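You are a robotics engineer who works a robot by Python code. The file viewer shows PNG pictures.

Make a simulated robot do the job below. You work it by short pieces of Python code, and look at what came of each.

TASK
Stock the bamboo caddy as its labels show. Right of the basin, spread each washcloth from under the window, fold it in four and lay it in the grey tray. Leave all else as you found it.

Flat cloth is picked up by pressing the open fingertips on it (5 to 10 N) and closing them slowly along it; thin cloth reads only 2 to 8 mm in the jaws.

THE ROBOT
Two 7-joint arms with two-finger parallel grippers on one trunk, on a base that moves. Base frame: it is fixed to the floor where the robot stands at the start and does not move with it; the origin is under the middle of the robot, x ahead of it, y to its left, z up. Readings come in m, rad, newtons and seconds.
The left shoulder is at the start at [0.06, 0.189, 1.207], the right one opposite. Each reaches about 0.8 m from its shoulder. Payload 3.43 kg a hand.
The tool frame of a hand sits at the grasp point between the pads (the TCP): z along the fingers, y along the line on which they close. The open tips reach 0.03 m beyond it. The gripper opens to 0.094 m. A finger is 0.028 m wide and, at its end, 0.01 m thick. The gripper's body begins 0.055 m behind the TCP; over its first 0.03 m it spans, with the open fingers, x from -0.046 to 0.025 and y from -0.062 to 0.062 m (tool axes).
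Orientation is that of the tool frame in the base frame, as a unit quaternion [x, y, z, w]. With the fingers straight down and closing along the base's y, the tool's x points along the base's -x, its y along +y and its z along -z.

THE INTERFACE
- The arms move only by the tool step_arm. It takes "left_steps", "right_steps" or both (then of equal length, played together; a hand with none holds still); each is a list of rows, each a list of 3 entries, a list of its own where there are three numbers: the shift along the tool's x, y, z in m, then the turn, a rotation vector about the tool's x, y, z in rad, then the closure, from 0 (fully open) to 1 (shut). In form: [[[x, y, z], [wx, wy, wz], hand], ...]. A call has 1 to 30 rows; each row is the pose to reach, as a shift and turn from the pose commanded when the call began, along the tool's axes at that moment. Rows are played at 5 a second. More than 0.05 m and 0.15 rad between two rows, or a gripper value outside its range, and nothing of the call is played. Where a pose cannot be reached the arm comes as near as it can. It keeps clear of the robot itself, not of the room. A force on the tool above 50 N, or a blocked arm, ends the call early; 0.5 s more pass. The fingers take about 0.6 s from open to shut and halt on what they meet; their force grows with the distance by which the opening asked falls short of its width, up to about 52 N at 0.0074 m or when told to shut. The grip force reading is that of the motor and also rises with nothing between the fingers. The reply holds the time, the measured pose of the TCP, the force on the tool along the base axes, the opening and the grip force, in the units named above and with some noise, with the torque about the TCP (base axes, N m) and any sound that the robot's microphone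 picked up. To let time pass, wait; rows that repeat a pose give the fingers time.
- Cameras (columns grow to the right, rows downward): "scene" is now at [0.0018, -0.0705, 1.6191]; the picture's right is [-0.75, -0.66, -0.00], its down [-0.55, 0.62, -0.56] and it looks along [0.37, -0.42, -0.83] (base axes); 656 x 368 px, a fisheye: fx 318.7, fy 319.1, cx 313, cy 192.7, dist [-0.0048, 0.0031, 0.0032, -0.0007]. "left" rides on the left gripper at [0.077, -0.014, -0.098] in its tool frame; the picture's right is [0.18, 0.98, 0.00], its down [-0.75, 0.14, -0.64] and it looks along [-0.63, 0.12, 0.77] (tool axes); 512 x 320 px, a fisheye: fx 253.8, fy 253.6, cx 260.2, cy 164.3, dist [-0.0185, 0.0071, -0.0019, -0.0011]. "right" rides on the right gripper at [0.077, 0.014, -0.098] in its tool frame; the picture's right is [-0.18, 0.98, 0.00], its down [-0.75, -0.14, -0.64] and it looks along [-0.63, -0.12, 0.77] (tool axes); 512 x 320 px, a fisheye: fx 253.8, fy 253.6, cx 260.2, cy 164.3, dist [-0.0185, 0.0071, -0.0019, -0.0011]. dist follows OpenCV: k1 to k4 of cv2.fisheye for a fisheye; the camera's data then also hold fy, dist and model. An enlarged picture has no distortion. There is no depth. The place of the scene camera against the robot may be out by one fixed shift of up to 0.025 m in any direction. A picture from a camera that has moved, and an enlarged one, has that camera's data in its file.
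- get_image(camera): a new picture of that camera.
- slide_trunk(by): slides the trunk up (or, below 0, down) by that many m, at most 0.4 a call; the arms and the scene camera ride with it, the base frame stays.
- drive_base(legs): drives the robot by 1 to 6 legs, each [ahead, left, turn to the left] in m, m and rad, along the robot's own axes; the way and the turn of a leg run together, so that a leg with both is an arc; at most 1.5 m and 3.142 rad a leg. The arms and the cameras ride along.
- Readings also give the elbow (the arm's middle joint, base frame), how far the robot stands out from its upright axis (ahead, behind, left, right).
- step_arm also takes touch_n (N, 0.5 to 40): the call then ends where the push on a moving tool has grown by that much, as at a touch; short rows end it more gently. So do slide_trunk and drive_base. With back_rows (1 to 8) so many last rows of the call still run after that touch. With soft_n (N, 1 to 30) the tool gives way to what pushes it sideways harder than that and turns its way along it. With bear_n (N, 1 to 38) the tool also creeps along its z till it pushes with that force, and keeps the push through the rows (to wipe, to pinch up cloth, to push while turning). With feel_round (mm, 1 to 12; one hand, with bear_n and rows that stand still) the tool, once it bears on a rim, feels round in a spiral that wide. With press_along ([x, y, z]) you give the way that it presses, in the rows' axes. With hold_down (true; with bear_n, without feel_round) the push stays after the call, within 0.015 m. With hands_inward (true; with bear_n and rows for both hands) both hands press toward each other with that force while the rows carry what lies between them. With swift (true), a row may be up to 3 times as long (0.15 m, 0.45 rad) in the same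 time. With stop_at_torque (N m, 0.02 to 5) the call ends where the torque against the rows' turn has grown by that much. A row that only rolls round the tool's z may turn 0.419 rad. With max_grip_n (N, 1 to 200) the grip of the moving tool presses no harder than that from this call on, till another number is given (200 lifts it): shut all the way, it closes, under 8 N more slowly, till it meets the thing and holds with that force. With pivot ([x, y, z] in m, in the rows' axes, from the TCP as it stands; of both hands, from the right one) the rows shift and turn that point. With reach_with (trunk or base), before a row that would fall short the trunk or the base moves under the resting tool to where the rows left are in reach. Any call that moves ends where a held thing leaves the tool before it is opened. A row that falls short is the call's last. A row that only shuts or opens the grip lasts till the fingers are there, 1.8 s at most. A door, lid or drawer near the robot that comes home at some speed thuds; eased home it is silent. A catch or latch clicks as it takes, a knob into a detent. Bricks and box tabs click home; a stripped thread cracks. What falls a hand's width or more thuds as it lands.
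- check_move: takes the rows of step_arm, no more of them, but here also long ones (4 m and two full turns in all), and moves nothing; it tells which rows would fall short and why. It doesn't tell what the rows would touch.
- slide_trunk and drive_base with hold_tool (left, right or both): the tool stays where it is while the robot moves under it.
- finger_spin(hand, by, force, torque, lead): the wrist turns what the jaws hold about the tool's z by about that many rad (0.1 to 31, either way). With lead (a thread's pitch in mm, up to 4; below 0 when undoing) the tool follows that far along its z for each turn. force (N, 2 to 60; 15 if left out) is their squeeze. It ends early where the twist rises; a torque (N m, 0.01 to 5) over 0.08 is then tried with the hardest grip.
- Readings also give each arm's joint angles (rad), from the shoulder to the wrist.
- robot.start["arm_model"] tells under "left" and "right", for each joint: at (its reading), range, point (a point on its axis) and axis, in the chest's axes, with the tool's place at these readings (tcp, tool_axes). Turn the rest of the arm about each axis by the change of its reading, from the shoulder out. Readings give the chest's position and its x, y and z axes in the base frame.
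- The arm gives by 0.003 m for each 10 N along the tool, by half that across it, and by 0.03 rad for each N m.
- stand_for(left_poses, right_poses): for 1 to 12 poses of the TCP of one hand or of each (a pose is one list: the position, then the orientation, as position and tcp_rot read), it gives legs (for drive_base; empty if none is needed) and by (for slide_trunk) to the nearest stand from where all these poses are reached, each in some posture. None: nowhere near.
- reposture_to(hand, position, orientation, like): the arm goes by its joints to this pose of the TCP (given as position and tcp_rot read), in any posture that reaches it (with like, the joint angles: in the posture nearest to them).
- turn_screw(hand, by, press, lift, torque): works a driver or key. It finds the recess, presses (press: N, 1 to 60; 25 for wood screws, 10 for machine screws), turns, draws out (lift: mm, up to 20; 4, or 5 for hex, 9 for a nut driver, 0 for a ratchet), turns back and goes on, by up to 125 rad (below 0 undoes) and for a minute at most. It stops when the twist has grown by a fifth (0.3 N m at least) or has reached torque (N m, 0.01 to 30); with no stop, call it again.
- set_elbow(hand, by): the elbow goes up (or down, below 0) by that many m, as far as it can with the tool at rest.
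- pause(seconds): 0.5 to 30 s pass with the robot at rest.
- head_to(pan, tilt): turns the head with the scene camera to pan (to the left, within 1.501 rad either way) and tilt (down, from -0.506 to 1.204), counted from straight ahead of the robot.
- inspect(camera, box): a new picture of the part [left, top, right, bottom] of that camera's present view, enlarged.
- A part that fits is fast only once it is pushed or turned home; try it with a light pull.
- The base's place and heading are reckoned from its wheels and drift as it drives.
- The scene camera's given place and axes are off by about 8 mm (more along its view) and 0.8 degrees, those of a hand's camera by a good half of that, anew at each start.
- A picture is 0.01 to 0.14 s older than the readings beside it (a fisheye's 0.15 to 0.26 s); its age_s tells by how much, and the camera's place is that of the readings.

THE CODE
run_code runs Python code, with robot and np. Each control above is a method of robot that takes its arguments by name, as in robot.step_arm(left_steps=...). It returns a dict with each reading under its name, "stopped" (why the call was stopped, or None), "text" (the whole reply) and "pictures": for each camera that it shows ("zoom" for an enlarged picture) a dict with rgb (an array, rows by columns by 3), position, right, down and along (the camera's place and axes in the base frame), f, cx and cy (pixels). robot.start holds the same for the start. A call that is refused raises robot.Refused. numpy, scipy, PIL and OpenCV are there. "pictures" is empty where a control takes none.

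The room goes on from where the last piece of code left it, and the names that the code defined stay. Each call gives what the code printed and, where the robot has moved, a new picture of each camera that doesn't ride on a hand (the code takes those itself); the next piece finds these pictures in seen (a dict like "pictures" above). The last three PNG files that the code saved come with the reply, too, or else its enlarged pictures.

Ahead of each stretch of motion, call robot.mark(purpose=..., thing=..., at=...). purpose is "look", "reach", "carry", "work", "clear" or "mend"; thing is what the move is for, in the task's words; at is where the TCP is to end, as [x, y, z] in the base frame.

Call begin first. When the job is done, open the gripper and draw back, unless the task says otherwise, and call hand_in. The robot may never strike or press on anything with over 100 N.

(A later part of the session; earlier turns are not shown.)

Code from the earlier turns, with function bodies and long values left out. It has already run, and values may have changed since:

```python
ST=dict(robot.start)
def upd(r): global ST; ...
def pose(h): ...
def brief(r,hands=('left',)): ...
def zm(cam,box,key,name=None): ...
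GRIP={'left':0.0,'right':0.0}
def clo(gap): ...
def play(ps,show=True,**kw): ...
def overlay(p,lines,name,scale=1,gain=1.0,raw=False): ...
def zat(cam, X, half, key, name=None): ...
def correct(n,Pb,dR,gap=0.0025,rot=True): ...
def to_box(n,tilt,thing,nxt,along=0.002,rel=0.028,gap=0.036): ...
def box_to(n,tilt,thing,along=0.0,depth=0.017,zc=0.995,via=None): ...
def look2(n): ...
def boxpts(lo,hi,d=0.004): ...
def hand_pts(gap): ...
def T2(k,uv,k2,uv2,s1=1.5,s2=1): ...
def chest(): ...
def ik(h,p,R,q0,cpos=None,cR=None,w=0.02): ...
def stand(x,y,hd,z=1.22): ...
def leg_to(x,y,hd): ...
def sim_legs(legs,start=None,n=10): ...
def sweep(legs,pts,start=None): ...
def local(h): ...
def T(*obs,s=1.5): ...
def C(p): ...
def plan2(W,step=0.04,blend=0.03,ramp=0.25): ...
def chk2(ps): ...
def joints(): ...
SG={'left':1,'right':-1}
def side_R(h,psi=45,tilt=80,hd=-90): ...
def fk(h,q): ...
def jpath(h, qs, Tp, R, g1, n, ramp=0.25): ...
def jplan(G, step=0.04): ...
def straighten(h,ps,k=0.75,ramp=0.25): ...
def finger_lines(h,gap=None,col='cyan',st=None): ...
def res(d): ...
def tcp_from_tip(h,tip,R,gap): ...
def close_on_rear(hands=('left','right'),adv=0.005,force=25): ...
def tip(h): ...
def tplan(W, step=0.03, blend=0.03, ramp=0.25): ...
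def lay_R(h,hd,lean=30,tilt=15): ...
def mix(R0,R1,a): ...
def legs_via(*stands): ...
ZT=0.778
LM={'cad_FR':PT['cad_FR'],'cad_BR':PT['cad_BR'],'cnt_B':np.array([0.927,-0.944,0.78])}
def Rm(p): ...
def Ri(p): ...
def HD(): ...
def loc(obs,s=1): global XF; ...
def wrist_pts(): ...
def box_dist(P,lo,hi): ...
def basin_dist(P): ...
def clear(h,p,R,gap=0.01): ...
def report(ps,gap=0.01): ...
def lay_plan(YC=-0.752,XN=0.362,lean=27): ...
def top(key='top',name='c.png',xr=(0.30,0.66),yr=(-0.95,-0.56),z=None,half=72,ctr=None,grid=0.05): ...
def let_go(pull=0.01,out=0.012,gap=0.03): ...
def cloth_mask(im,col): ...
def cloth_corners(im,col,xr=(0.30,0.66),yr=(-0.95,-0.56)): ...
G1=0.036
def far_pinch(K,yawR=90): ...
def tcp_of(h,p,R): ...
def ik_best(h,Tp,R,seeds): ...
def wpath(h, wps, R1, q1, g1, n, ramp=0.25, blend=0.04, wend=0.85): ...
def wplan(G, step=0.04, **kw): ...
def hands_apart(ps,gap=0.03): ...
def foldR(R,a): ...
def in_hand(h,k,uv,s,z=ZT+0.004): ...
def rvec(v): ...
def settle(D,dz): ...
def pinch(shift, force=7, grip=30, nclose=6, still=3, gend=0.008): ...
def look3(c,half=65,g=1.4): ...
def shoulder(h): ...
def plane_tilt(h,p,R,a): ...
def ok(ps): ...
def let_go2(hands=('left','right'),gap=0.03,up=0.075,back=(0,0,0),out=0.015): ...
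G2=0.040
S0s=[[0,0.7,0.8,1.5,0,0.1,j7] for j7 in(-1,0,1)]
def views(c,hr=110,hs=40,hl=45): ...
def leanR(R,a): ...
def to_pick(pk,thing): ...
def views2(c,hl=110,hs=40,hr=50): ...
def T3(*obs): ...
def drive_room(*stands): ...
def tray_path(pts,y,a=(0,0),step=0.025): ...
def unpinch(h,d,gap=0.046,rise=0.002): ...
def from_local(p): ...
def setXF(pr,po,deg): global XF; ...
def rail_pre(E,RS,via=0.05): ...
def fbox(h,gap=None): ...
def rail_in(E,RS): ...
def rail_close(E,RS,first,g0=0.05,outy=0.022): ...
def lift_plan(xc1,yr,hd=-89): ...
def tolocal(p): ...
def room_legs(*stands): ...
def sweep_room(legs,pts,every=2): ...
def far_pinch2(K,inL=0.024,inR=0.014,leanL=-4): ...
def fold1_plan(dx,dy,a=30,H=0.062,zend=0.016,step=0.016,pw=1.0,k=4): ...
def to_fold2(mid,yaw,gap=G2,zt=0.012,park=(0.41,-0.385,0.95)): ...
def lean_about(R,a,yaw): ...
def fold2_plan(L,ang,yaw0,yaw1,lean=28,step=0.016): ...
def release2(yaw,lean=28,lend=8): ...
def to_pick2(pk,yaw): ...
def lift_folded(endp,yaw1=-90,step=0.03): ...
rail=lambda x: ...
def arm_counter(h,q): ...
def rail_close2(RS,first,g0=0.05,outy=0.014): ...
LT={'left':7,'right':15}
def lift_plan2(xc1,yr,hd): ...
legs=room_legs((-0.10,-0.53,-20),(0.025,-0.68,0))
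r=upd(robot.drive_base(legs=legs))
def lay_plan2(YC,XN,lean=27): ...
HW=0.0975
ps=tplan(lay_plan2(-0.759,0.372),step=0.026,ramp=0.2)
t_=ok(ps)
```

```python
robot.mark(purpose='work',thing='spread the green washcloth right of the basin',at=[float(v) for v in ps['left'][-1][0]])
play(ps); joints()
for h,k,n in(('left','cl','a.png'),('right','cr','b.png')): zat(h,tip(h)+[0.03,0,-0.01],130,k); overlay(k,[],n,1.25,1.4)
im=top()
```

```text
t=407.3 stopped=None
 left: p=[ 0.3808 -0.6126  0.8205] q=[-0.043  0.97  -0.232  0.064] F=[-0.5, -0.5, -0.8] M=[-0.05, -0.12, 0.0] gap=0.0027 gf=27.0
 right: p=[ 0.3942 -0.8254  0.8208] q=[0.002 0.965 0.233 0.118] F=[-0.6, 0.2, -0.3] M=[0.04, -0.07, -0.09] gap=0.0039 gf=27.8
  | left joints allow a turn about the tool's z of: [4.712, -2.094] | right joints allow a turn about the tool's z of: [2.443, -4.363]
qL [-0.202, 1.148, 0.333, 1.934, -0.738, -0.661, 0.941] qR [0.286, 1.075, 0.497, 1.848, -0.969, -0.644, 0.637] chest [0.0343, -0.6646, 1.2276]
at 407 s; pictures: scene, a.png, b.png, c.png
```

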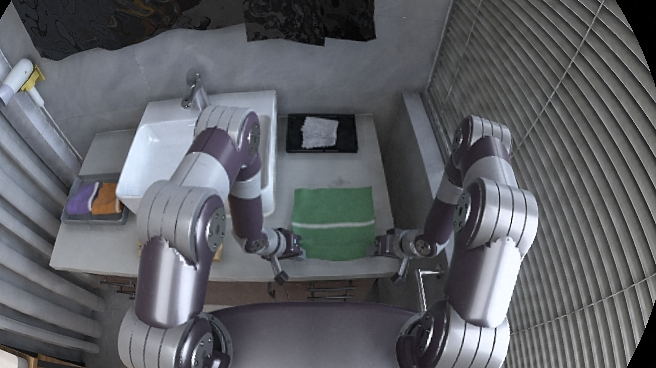

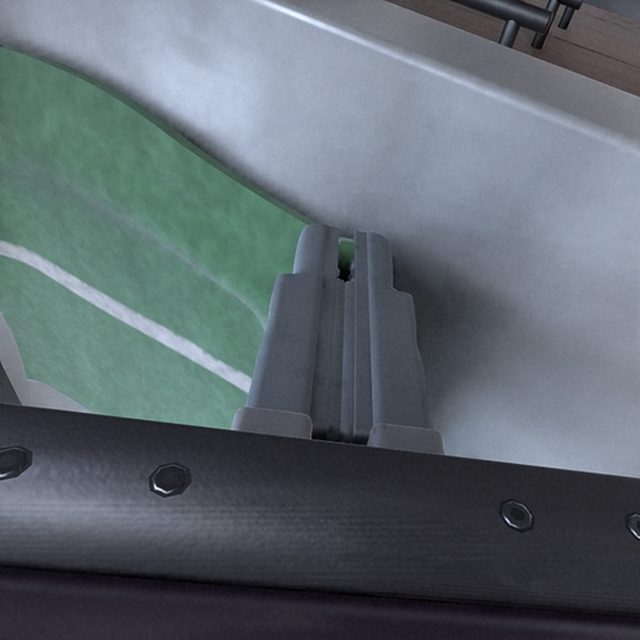

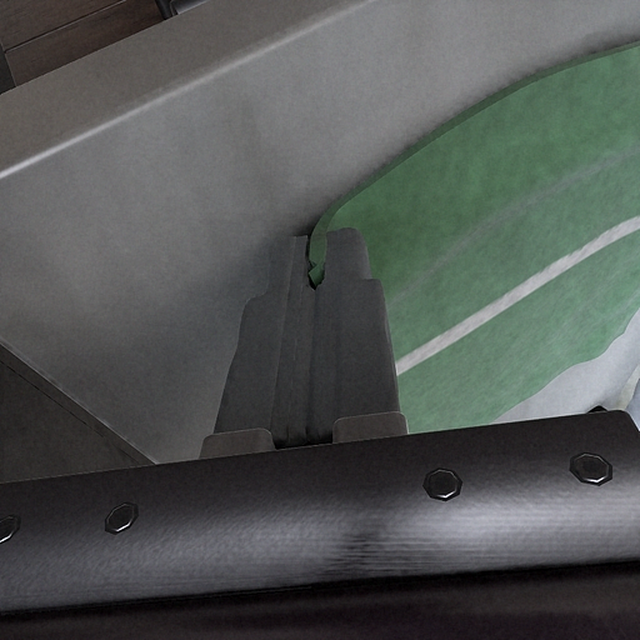

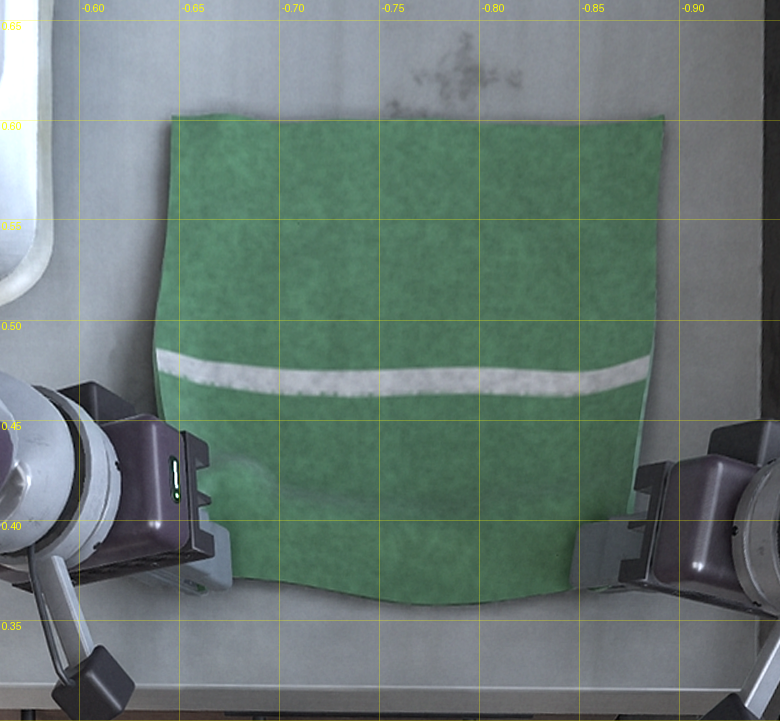

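```python
ps={'left':let_go(pull=0.008,out=0.012,gap=0.032)['left'],'right':let_go(pull=0.005,out=0.011,gap=0.03)['right']}; t_=ok(ps); print(t_); report(ps,0.032)
robot.mark(purpose='clear',thing='green washcloth',at=[float(v) for v in ps['left'][-1][0]])
play(ps); joints()
for h,k,n in(('left','cl','a.png'),('right','cr','b.png')): zat(h,tip(h)+[0.03,0,-0.06],130,k); overlay(k,[],n,1.25,1.4)
im=top()
```

```text
every row is in reach
left {'basin': 0.11, 'sill': 0.338, 'blind': 0.4, 'caddy': 0.11, 'tray': 0.342, 'rail': 0.276, 'top': 0.065}
right {'basin': 0.283, 'sill': 0.046, 'blind': 0.054, 'caddy': 0.396, 'tray': 0.356, 'rail': 0.022, 'top': 0.06}
t=410.2 stopped=None
 left: p=[ 0.3752 -0.5846  0.8895] q=[-0.042  0.97  -0.232  0.064] F=[-0.3, -0.7, -0.6] M=[0.03, -0.05, 0.05] gap=0.032 gf=0.0
 right: p=[ 0.3958 -0.8522  0.8904] q=[0.003 0.965 0.233 0.12 ] F=[-0.7, 0.2, -0.4] M=[0.01, -0.11, -0.03] gap=0.03 gf=0.0
  | left joints allow a turn about the tool's z of: [4.887, -2.094] | right joints allow a turn about the tool's z of: [2.269, -4.538]
qL [-0.101, 0.92, 0.319, 2.14, -0.846, -0.616, 0.953] qR [0.382, 0.871, 0.422, 2.04, -1.15, -0.585, 0.745] chest [0.0342, -0.6645, 1.2276]
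at 410 s; pictures: scene, a.png, b.png, c.png
```

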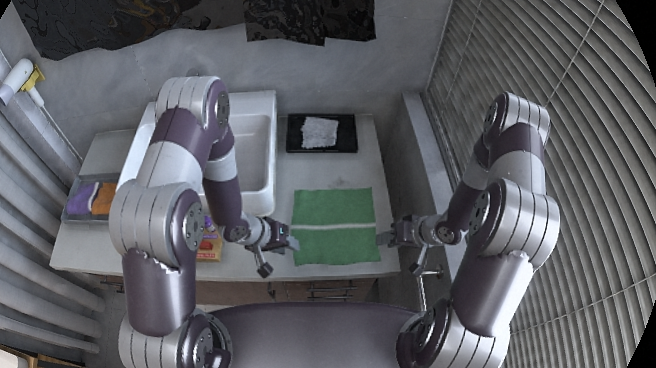

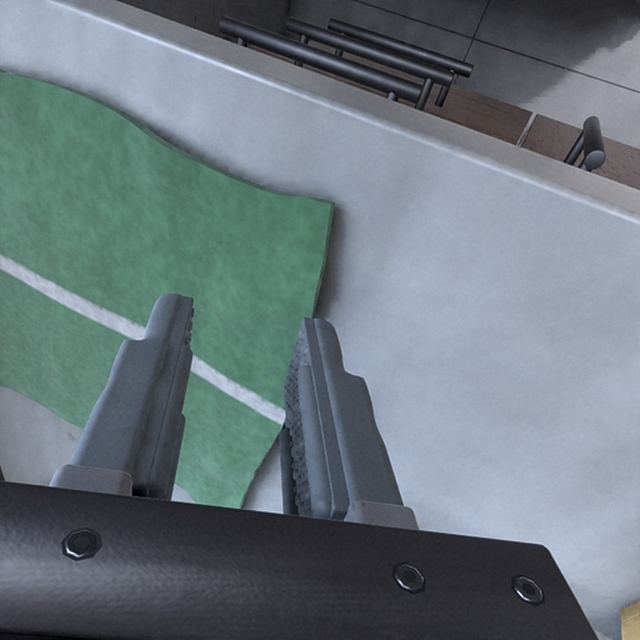

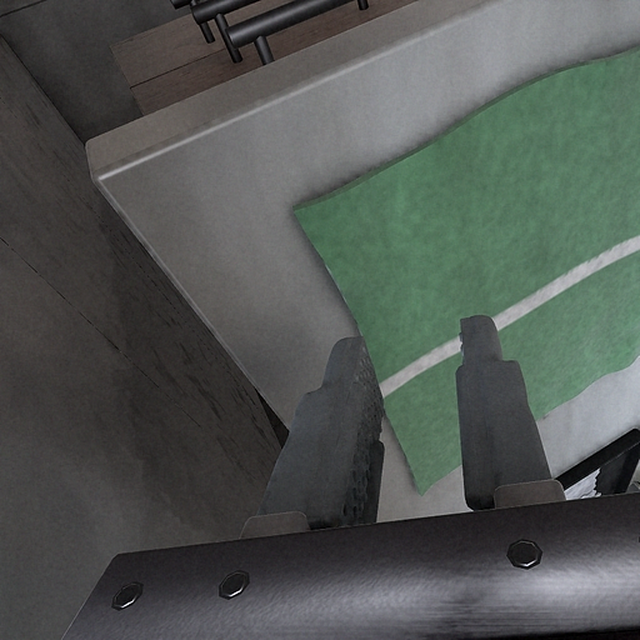

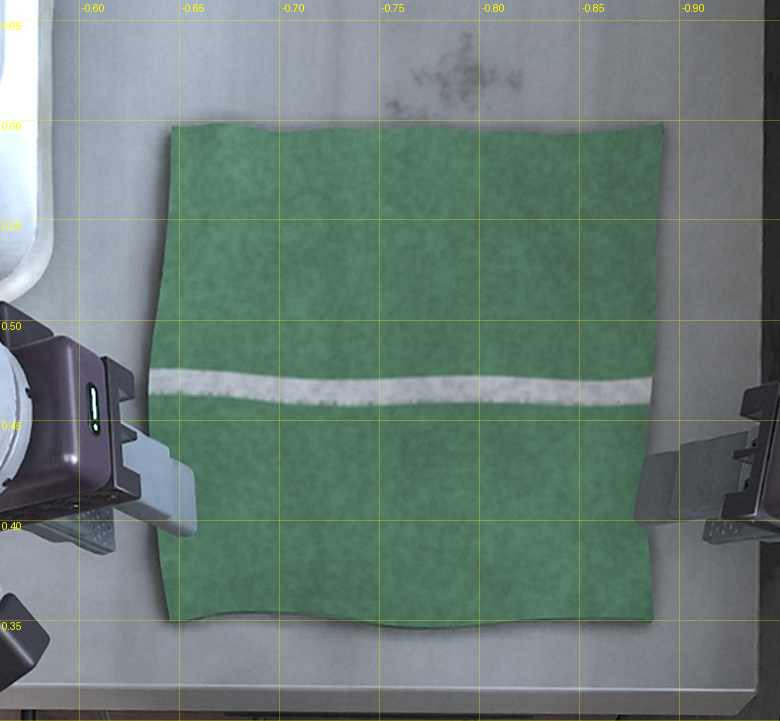

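```python
GP=np.array([0,0,0.031])
K=cloth_corners(im,'green'); print(K)
FP,ex,yw=far_pinch2(K,inL=0.015,inR=0.015,leanL=0); print(ex,yw)
PRE={'left':np.array([-0.004,0,0]),'right':np.array([0.005,0.008,0])}
G={}
for h in SG:
    p,R=FP[h]; p=p+PRE[h]; e=Rm(p+[0,0,0.016]); G[h]=([Rm(p+([-0.09,-0.004,0.065] if h=='left' else [-0.09,-0.004,0.065])),e],R,ik_best(h,tcp_of(h,e,R),R,S0s),clo(G1))
ps=wplan(G); t_=ok(ps); print(len(ps['left']),t_); report(ps,G1); print(hands_apart(ps,G1))
```

```text
{'FL': array([ 0.596 , -0.6465]), 'FR': array([ 0.597 , -0.8895]), 'NL': array([ 0.3505, -0.646 ]), 'NR': array([ 0.3515, -0.8855])}
[ 1.     -0.0092] -0.5250993669879217
18 every row is in reach
left {'basin': 0.026, 'sill': 0.254, 'blind': 0.312, 'caddy': 0.131, 'tray': 0.142, 'rail': 0.253, 'top': 0.103}
right {'basin': 0.225, 'sill': 0.062, 'blind': 0.057, 'caddy': 0.381, 'tray': 0.132, 'rail': 0.068, 'top': 0.103}
0.031
at 410 s; pictures: scene
```

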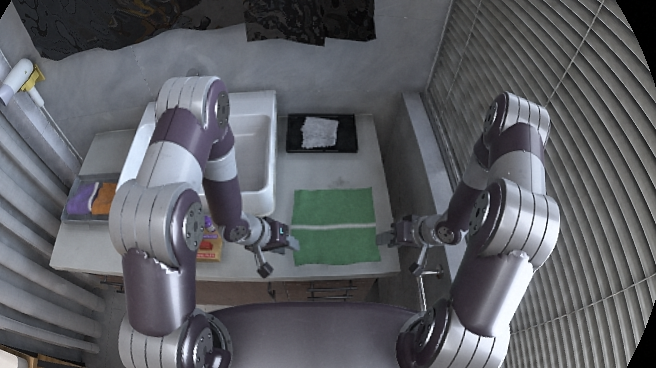

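```python
robot.mark(purpose='reach',thing='far corners of the green washcloth',at=[float(v) for v in ps['left'][-1][0]-[0,0,0.016]])
play(ps); joints()
for h,k,n in(('left','cl','a.png'),('right','cr','b.png')):
    zat(h,tip(h)+[0,0,-0.015],70,k); overlay(k,fbox(h)+[([Rm([*K['FL' if h=='left' else 'FR'],ZT+0.004])],'red')],n,1.5,1.5)
```

```text
t=414.4 stopped=None
 left: p=[ 0.5782 -0.6104  0.8295] q=[ 0.725 -0.689  0.001 -0.001] F=[-0.6, -0.3, -0.7] M=[0.03, -0.09, 0.0] gap=0.0347 gf=0.2
 right: p=[ 0.5972 -0.8092  0.8276] q=[ 0.725 -0.689 -0.001  0.   ] F=[-0.4, 0.3, -0.2] M=[-0.04, -0.07, 0.01] gap=0.0363 gf=0.1
  | left joints allow a turn about the tool's z of: [4.887, -1.047] | right joints allow a turn about the tool's z of: [4.538, -1.396]
qL [-0.298, 1.321, 0.244, 0.915, -0.003, 0.656, 1.897] qR [-0.059, 1.552, -0.283, 1.285, 0.002, 0.586, -1.539] chest [0.0355, -0.664, 1.2226]
at 414 s; pictures: scene, a.png, b.png
```

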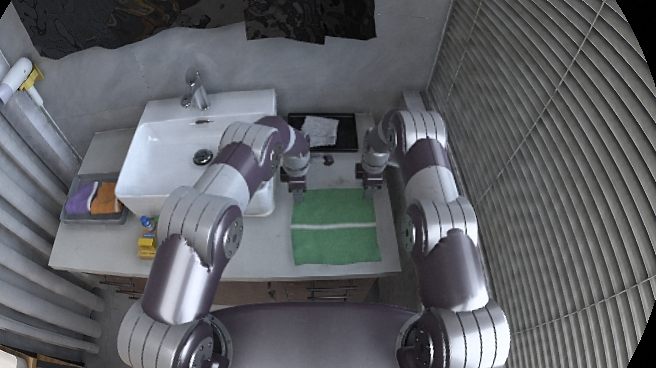

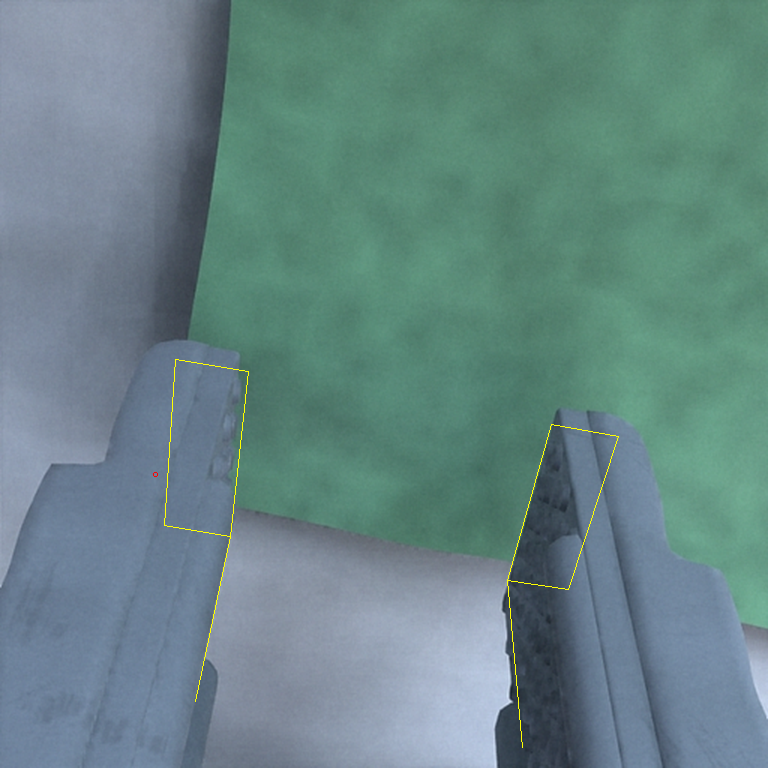

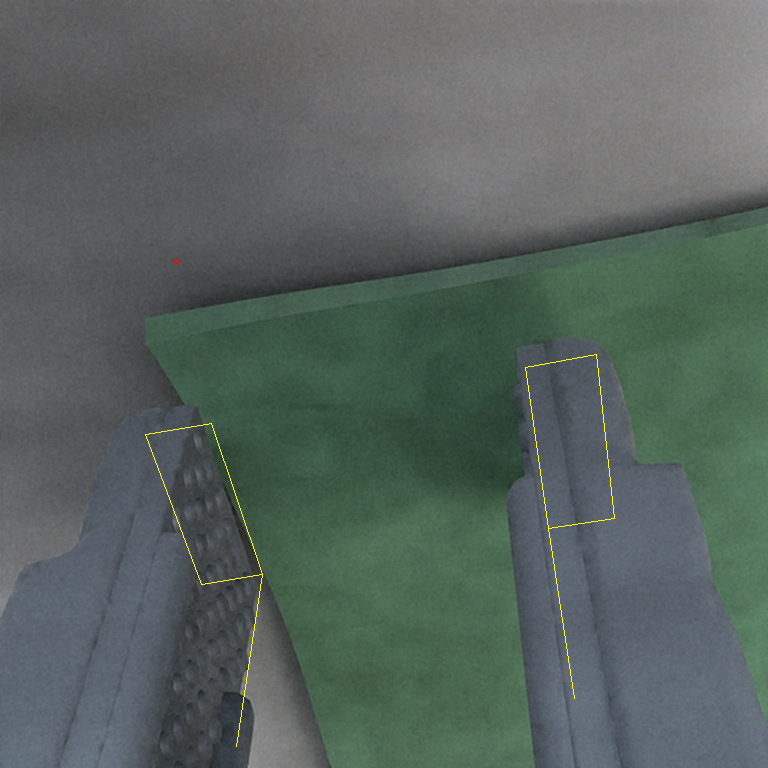

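```python
for uv in((222,110),(189,338),(242,508),(505,560)): print('L',uv,in_hand('left','cl',uv,1.5))
for uv in((147,345),(185,405),(270,580),(330,765),(540,268)): print('R',uv,in_hand('right','cr',uv,1.5))
print(Ri(tip('left')),Ri(tip('right')))
```

```text
L (222, 110) (array([ 0.0329, -0.0242,  0.0476]), array([ 0.5909, -0.6937,  0.782 ]))
L (189, 338) (array([ 0.0058, -0.026 ,  0.0476]), array([ 0.5928, -0.6666,  0.782 ]))
L (242, 508) (array([-0.0172, -0.0173,  0.0475]), array([ 0.5843, -0.6435,  0.782 ]))
L (505, 560) (array([-0.0187,  0.0197,  0.0474]), array([ 0.5473, -0.6417,  0.782 ]))
R (147, 345) (array([ 0.0148, -0.0273,  0.0469]), array([ 0.604, -0.88 ,  0.782]))
R (185, 405) (array([ 0.0059, -0.0253,  0.0469]), array([ 0.6019, -0.8711,  0.782 ]))
R (270, 580) (array([-0.0232, -0.0218,  0.047 ]), array([ 0.5987, -0.842 ,  0.782 ]))
R (330, 765) (array([-0.061, -0.022,  0.047]), array([ 0.5992, -0.8042,  0.782 ]))
R (540, 268) (array([0.0152, 0.0217, 0.047 ]), array([ 0.5549, -0.8801,  0.782 ]))
[ 0.5669 -0.6606  0.7985] [ 0.5767 -0.8651  0.798 ]
at 414 s; pictures: none, as the robot has not moved
```

```python
robot.mark(purpose='work',thing='pinch the far corners of the green washcloth',at=[float(v) for v in pose('left')[0]-[0,0,0.015]])
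t,R=pose('left'); t2,R2=pose('right'); dl=rvec([0,0.002,0]); dr=rvec([-0.0015,0,0])
play({'left':[(t+dl*a+[0,0,-0.0115*b],R,GRIP['left']) for a,b in((.7,.35),(1,.75),(1,1))],'right':[(t2+dr*a+[0,0,-0.007*b],R2,GRIP['right']) for a,b in((.7,.35),(1,.75),(1,1))]},touch_n=4)
d=[-ex[0],-ex[1],0]
pinch({'left':d,'right':d})
print(Ri(tip('left')),Ri(tip('right')))
for h,k,n in(('left','cl','a.png'),('right','cr','b.png')):
    zat(h,tip(h),60,k); overlay(k,[],n,1.25,1.5)
im=top()
```

```text
t=415.4 stopped=None
 left: p=[ 0.5789 -0.6087  0.8186] q=[ 0.724 -0.69   0.001 -0.002] F=[-0.3, -0.5, -0.4] M=[0.05, -0.05, 0.01] gap=0.0347 gf=0.0
 right: p=[ 0.5958 -0.8098  0.8206] q=[ 0.725 -0.689 -0.001 -0.001] F=[-0.5, 0.4, 0.2] M=[-0.05, -0.07, 0.01] gap=0.0363 gf=0.1
  | left joints allow a turn about the tool's z of: [4.887, -1.047] | right joints allow a turn about the tool's z of: [4.538, -1.396]
t=417.5 stopped=None
 left: p=[ 0.5676 -0.6089  0.8148] q=[ 0.724 -0.69   0.003 -0.001] F=[1.6, -0.5, 7.5] M=[-0.02, -0.11, 0.0] gap=0.0043 gf=30.4
 right: p=[ 0.5831 -0.8098  0.8181] q=[ 0.725 -0.689  0.    -0.002] F=[1.5, 0.2, 6.8] M=[-0.01, -0.1, -0.01] gap=0.0043 gf=30.3
  | left joints allow a turn about the tool's z of: [4.887, -1.047] | right joints allow a turn about the tool's z of: [4.538, -1.396]
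[ 0.5565 -0.6585  0.7838] [ 0.5628 -0.8648  0.7885]
at 418 s; pictures: scene, a.png, b.png, c.png
```

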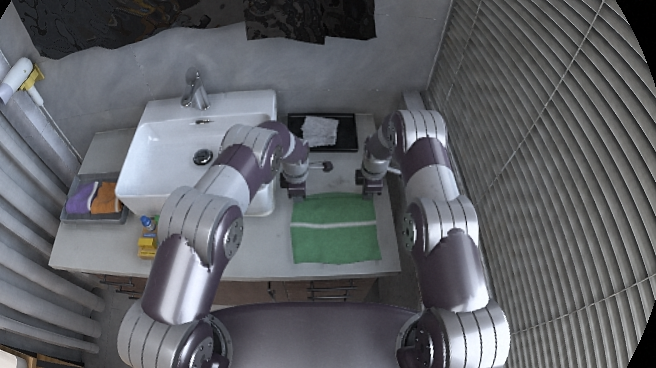

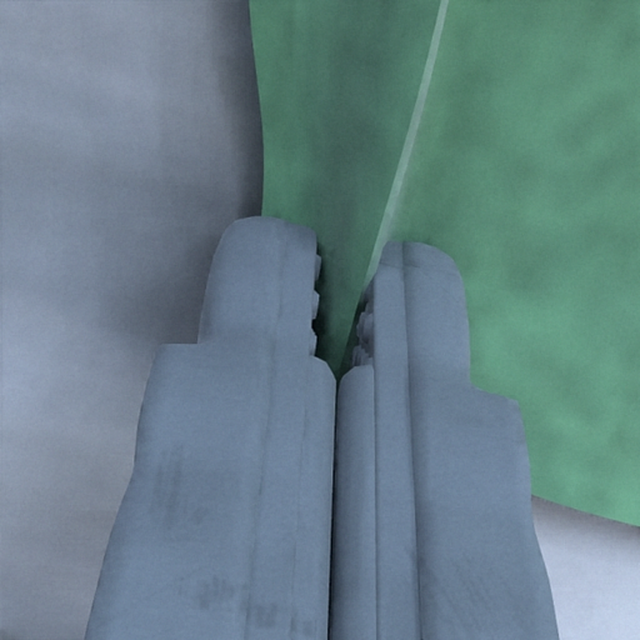

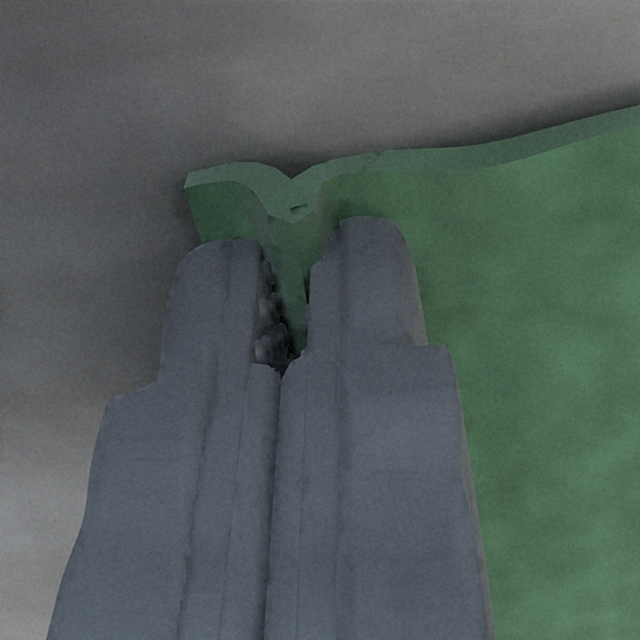

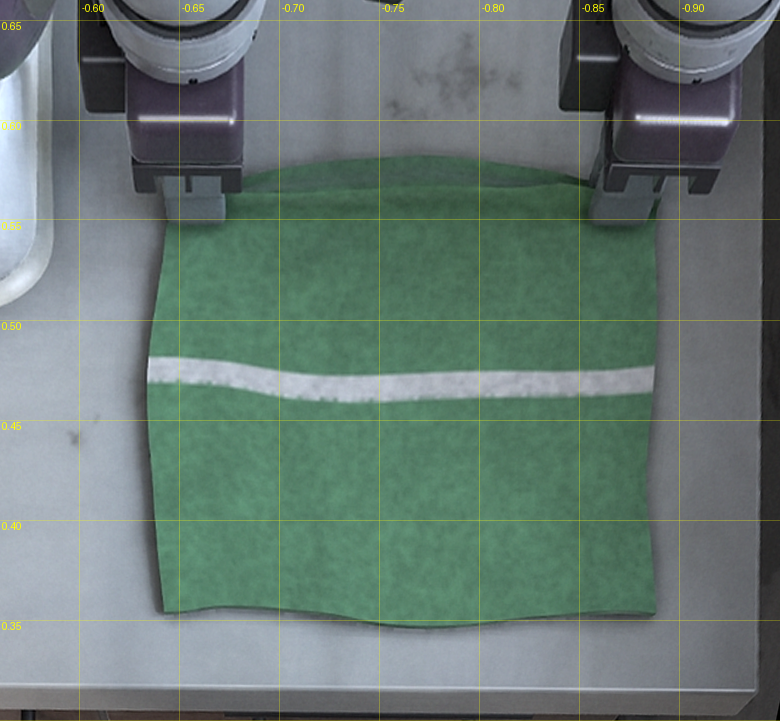

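```python
ps=fold1_plan({'left':-0.164,'right':-0.165},{'left':0.001,'right':0.0},30,H=0.073,pw=0.7,k=4); t_=ok(ps); print(len(ps['left']),t_); report(ps,0.005); print(hands_apart(ps,0.005))
if 'every row' in t_:
    robot.mark(purpose='work',thing='fold the green washcloth in half',at=[float(v) for v in ps['left'][-1][0]])
    play(ps); joints()
    for h,k,n in(('left','cl','a.png'),('right','cr','b.png')):
        zat(h,tip(h),100,k); overlay(k,[],n,1.5,1.5)
    top(z=ZT+0.006)
```

```text
15 every row is in reach
left {'basin': 0.018, 'sill': 0.271, 'blind': 0.333, 'caddy': 0.155, 'tray': 0.157, 'rail': 0.237, 'top': 0.068}
right {'basin': 0.23, 'sill': 0.062, 'blind': 0.123, 'caddy': 0.388, 'tray': 0.154, 'rail': 0.036, 'top': 0.075}
0.057
t=421.1 stopped=None
 left: p=[ 0.388  -0.6118  0.8242] q=[ 0.701 -0.666  0.243 -0.085] F=[-0.2, -0.2, -0.1] M=[0.01, -0.01, 0.03] gap=0.0039 gf=29.3
 right: p=[ 0.4026 -0.821   0.8266] q=[ 0.7   -0.666  0.173 -0.191] F=[-0.6, 0.6, 0.1] M=[-0.03, -0.01, -0.02] gap=0.0043 gf=29.3
  | left joints allow a turn about the tool's z of: [5.061, -0.873] | right joints allow a turn about the tool's z of: [4.538, -1.396]
qL [-0.461, 0.387, 1.58, 1.175, 0.014, -0.522, 2.046] qR [-0.086, 1.318, 0.073, 2.304, 0.019, -1.075, -1.525] chest [0.0339, -0.6642, 1.2194]
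at 421 s; pictures: scene, a.png, b.png, c.png
```

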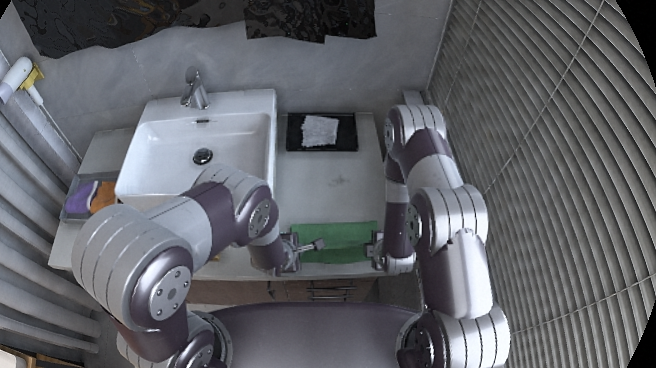

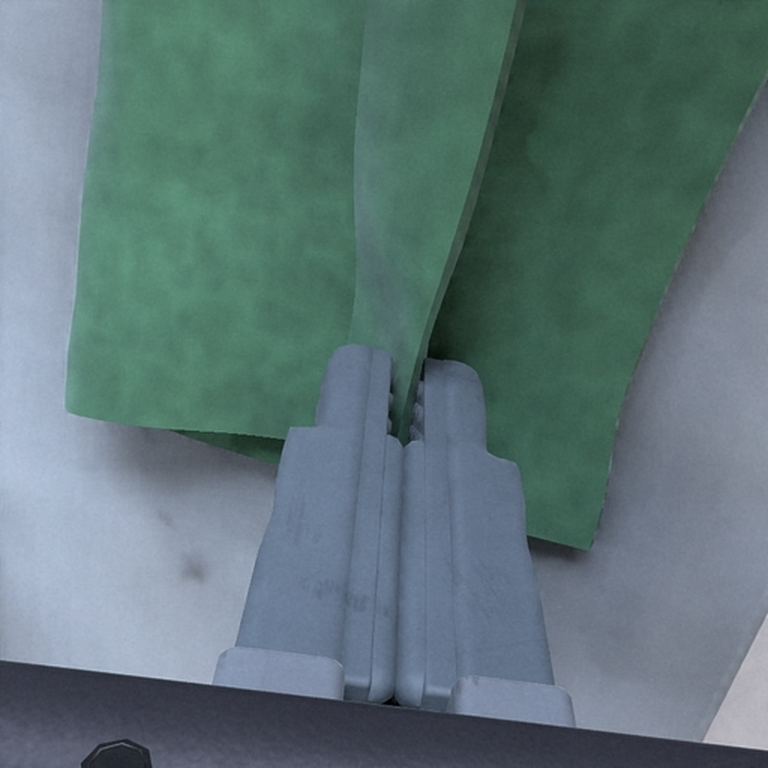

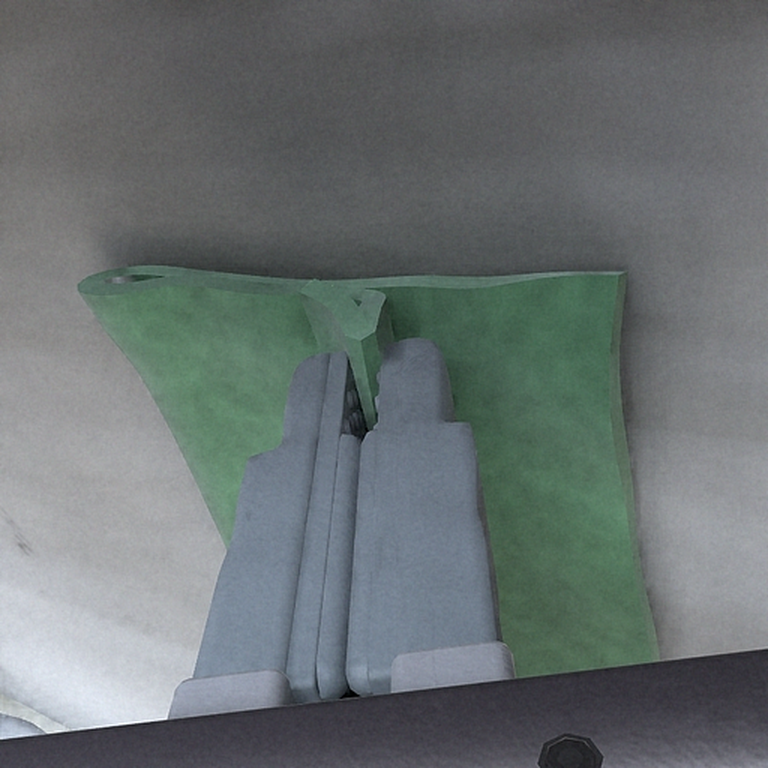

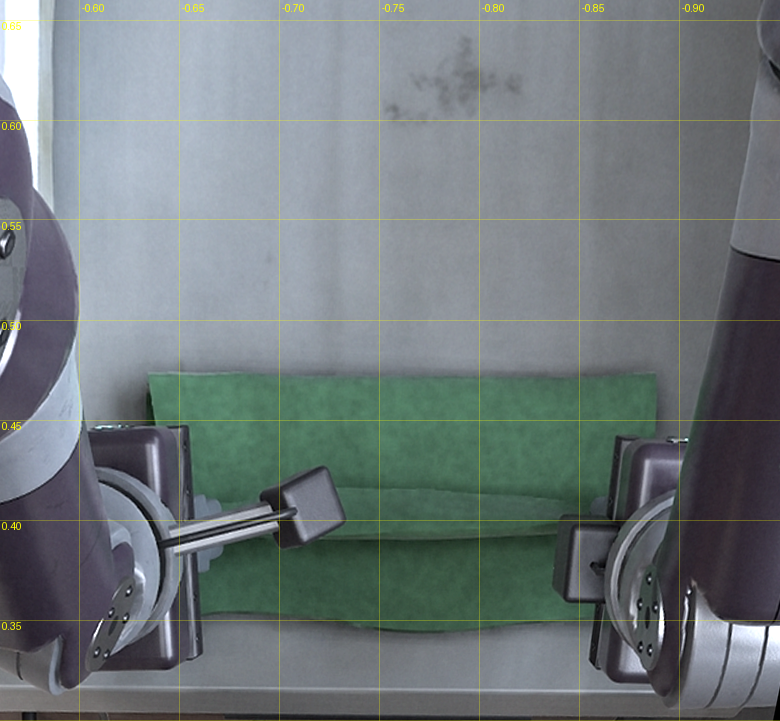

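```python
ps=let_go2(out=0.012); t_=ok(ps); print(t_); report(ps,0.03)
if 'every row' in t_:
    robot.mark(purpose='clear',thing='green washcloth',at=[float(v) for v in ps['left'][-1][0]])
    play(ps); joints()
    for h,k,n in(('left','cl','a.png'),('right','cr','b.png')):
        zat(h,tip(h)+[0,0,-0.06],100,k); overlay(k,[],n,1.5,1.5)
    im=top(z=ZT+0.008)
```

```text
every row is in reach
left {'basin': 0.12, 'sill': 0.297, 'blind': 0.359, 'caddy': 0.156, 'tray': 0.326, 'rail': 0.235, 'top': 0.068}
right {'basin': 0.276, 'sill': 0.062, 'blind': 0.111, 'caddy': 0.388, 'tray': 0.322, 'rail': 0.036, 'top': 0.075}
t=422.9 stopped=None
 left: p=[ 0.373  -0.5933  0.9048] q=[ 0.701 -0.666  0.242 -0.084] F=[-0.4, -0.6, -1.0] M=[0.04, -0.11, 0.05] gap=0.03 gf=0.0
 right: p=[ 0.3888 -0.8343  0.9069] q=[ 0.7   -0.666  0.173 -0.191] F=[-0.6, 0.2, -0.2] M=[-0.02, -0.09, -0.01] gap=0.03 gf=0.0
  | left joints allow a turn about the tool's z of: [5.061, -0.873] | right joints allow a turn about the tool's z of: [4.538, -1.396]
qL [-0.412, 0.12, 1.389, 1.66, -0.035, -0.546, 2.042] qR [-0.023, 0.89, 0.349, 2.388, -0.017, -1.007, -1.562] chest [0.0339, -0.6638, 1.2216]
at 423 s; pictures: scene, a.png, b.png, c.png
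```

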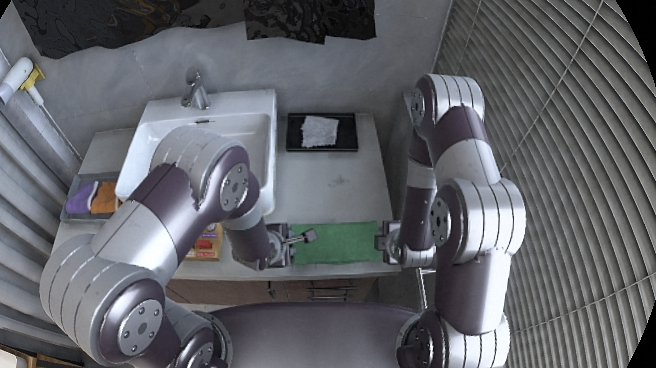

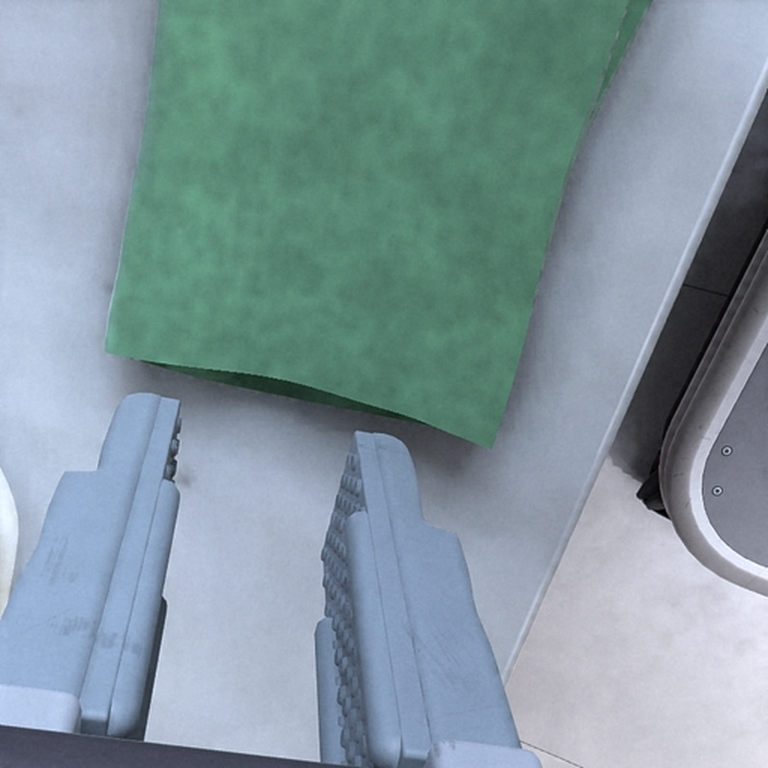

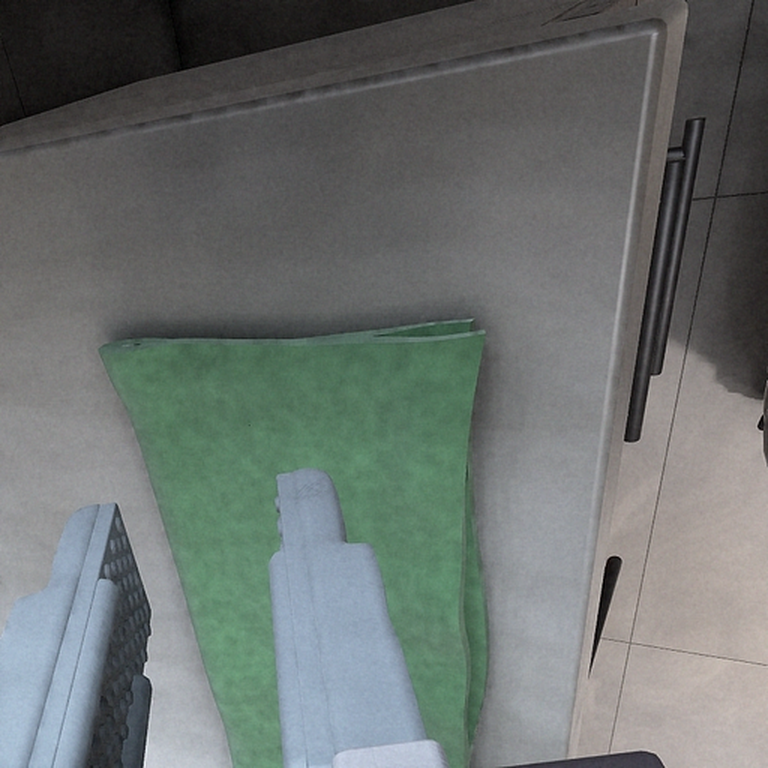

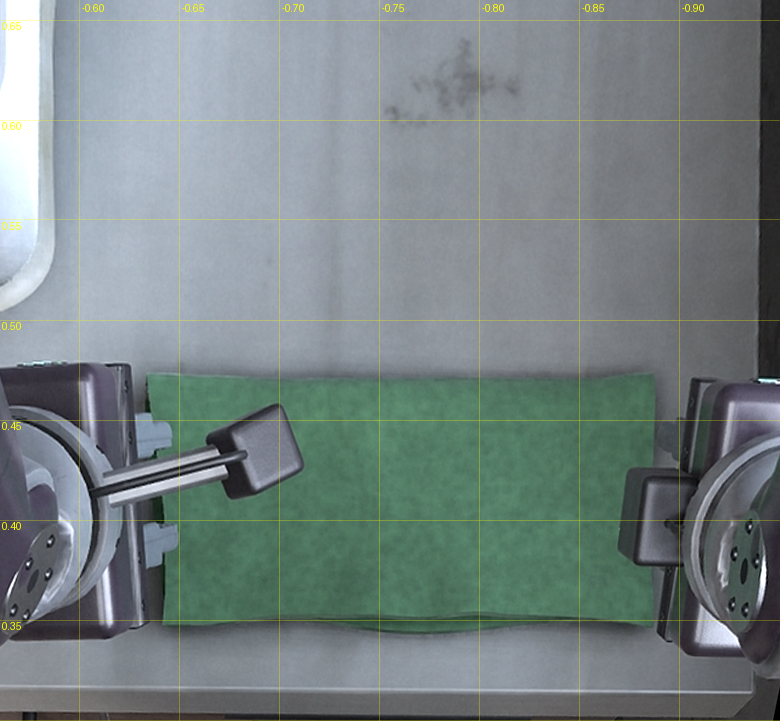

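```python
ps=to_fold2((0.411,-0.883),0,park=(0.40,-0.40,0.945)); t_=ok(ps); print(len(ps['left']),t_); report(ps,G2); print(hands_apart(ps,G2))
if 'every row' in t_:
    robot.mark(purpose='reach',thing='right end of the green washcloth',at=[float(v) for v in ps['right'][-1][0]-[0,0,0.016]])
    play(ps); joints()
    zat('right',tip('right')+[0,0,-0.02],110,'cr'); overlay('cr',fbox('right'),'a.png',1.5,1.5)
    im=top(z=ZT+0.008,xr=(0.30,0.55),yr=(-0.95,-0.56))
```

```text
{'right': array([-0.0892,  0.7742,  0.7806,  1.442 ,  0.0071,  0.1439,  0.0489]), 'left': array([ 0.3237,  0.3271,  0.7008,  1.7711, -0.0037,  0.3416, -0.287 ])}
18 every row is in reach
right {'basin': 0.235, 'sill': 0.078, 'blind': 0.11, 'caddy': 0.372, 'tray': 0.298, 'rail': 0.088, 'top': 0.111}
left {'basin': 0.102, 'sill': 0.33, 'blind': 0.381, 'caddy': 0.071, 'tray': 0.346, 'rail': 0.285, 'top': 0.151}
0.117
t=428.1 stopped=None
 right: p=[ 0.439  -0.8105  0.8354] q=[-0.029  1.     0.     0.   ] F=[-0.8, -0.1, 0.1] M=[0.01, -0.11, 0.01] gap=0.039 gf=0.0
 left: p=[ 0.3978 -0.3612  0.9766] q=[-0.029  1.    -0.002  0.002] F=[-0.3, -0.4, -0.6] M=[0.04, -0.05, 0.0] gap=0.046 gf=0.1
  | left joints allow a turn about the tool's z of: [2.618, -3.316] | right joints allow a turn about the tool's z of: [5.76, -2.967]
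qL [0.326, 0.625, 0.19, 2.098, 0.019, 0.223, -0.311] qR [-0.093, 1.079, 0.213, 1.829, 0.052, 0.019, 0.007] chest [0.0344, -0.6633, 1.2255]
at 428 s; pictures: scene, a.png, c.png
```

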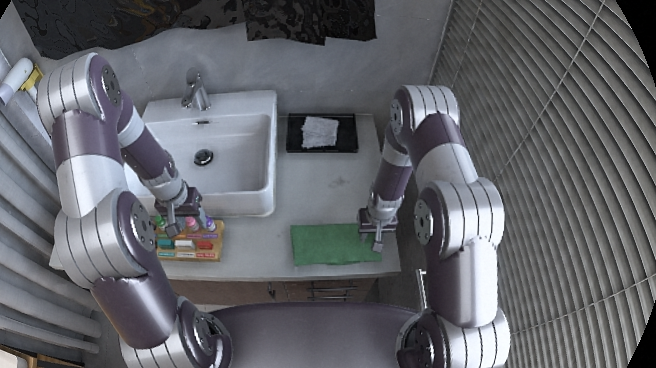

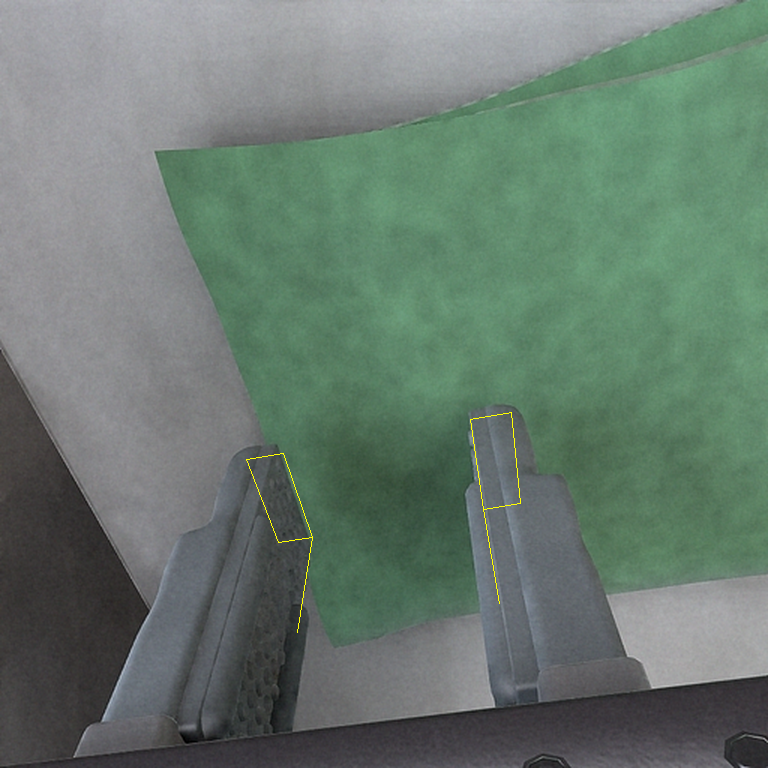

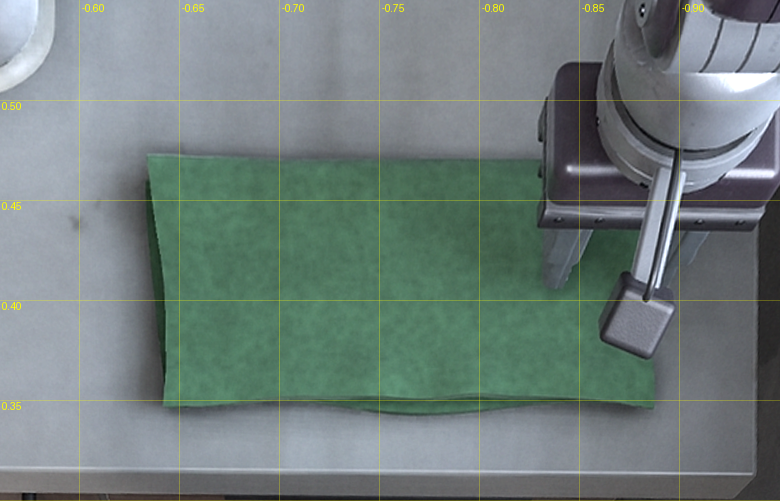

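```python
Q=[in_hand('right','cr',uv,1.5,z=ZT+0.009)[0] for uv in((156,152),(230,355),(262,440),(336,646))]; print(np.round(Q,4))
dy=float(np.clip(Q[2][1]+0.0195+0.008,-0.004,0.006)); dx=float(np.clip(-(Q[0][0]+Q[3][0])/2,-0.005,0.005)); print(dx,dy)
robot.mark(purpose='work',thing='pinch the right end of the green washcloth',at=[float(v) for v in pose('right')[0]-[0,0,0.018]])
settle({'right':(dx,dy)},0.013)
pinch({'right':[0,1,0]},gend=0.012)
print(Ri(tip('right')))
zat('right',tip('right'),90,'cr'); overlay('cr',[],'a.png',1.5,1.5)
im=top(z=ZT+0.008,xr=(0.30,0.55),yr=(-0.95,-0.56))
```

```text
[[ 0.0649 -0.0293  0.0498]
 [ 0.0265 -0.0292  0.0498]
 [ 0.0056 -0.0289  0.0498]
 [-0.0638 -0.0289  0.0498]]
-0.000518591182910387 -0.0014031850131988044
t=429.1 stopped=None
 right: p=[ 0.4384 -0.8118  0.8225] q=[-0.029  1.     0.     0.   ] F=[-0.5, 0.4, 0.6] M=[-0.01, -0.08, 0.02] gap=0.039 gf=0.0
  | right joints allow a turn about the tool's z of: [5.76, -2.967]
t=431.4 stopped=None
 right: p=[ 0.4383 -0.798   0.8201] q=[-0.03   1.     0.     0.002] F=[-0.9, -2.3, 7.9] M=[-0.04, -0.03, 0.05] gap=0.009 gf=27.1
  | right joints allow a turn about the tool's z of: [5.76, -5.934]
[ 0.4114 -0.8424  0.7905]
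at 431 s; pictures: scene, a.png, c.png
```

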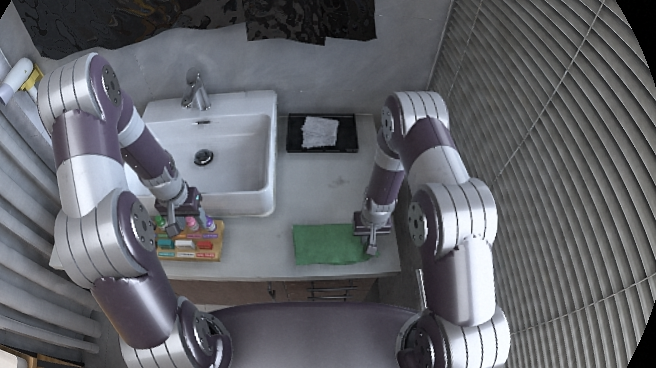

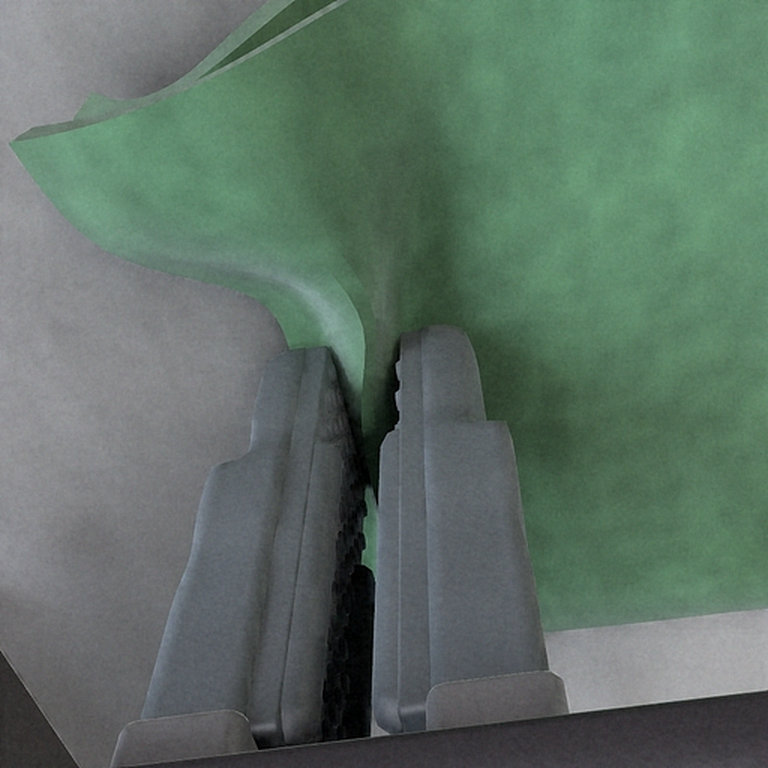

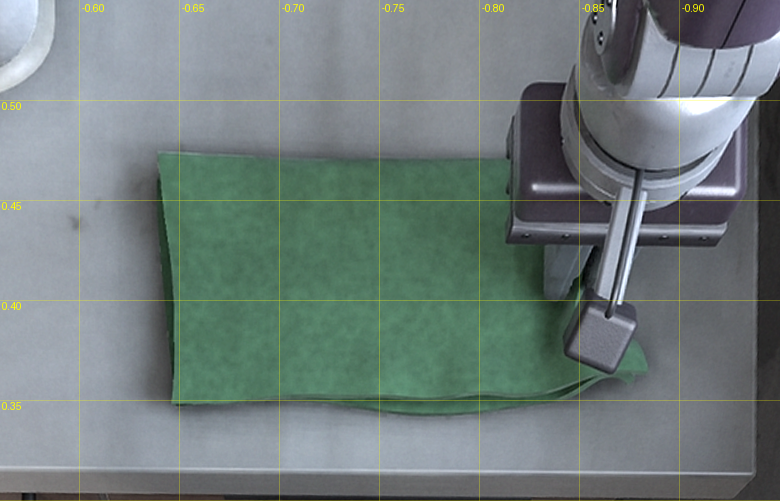

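```python
for ln in(28,24,20):
    ps=fold2_plan(0.153,0,0,2,ln); t_=ok(ps); print(ln,len(ps['right']),t_)
    if 'every row' in t_: break
report(ps,0.01); ha=hands_apart({'right':ps['right'],'left':[(*pose('left'),0)]*len(ps['right'])},0.046); print(ha)
if 'every row' in t_ and ha>0.04:
    robot.mark(purpose='work',thing='fold the green washcloth in four',at=[float(v) for v in ps['right'][-1][0]])
    play(ps); joints(); print(Ri(tip('right')))
    zat('right',tip('right')+[0,0,-0.02],110,'cr'); overlay('cr',[],'a.png',1.5,1.5)
    zat('left',Rm([0.41,-0.70,ZT]),45,'cl'); overlay('cl',[],'b.png',1.5,1.4)
```

```text
28 14 every row is in reach
right {'basin': 0.066, 'sill': 0.136, 'blind': 0.198, 'caddy': 0.151, 'tray': 0.294, 'rail': 0.106, 'top': 0.088}
0.07
t=434.7 stopped=None
 right: p=[ 0.4271 -0.6317  0.8373] q=[-0.044  0.97  -0.238  0.009] F=[-0.6, -0.1, 1.1] M=[0.03, -0.07, 0.03] gap=0.0074 gf=33.0
  | right joints allow a turn about the tool's z of: [1.92, -4.014]
qL [0.326, 0.665, 0.117, 2.14, 0.019, 0.216, -0.311] qR [-0.747, 1.131, 0.499, 1.066, -0.504, 0.831, 1.098] chest [0.034, -0.6621, 1.2253]
[ 0.4102 -0.6892  0.8123]
at 435 s; pictures: scene, a.png, b.png
```

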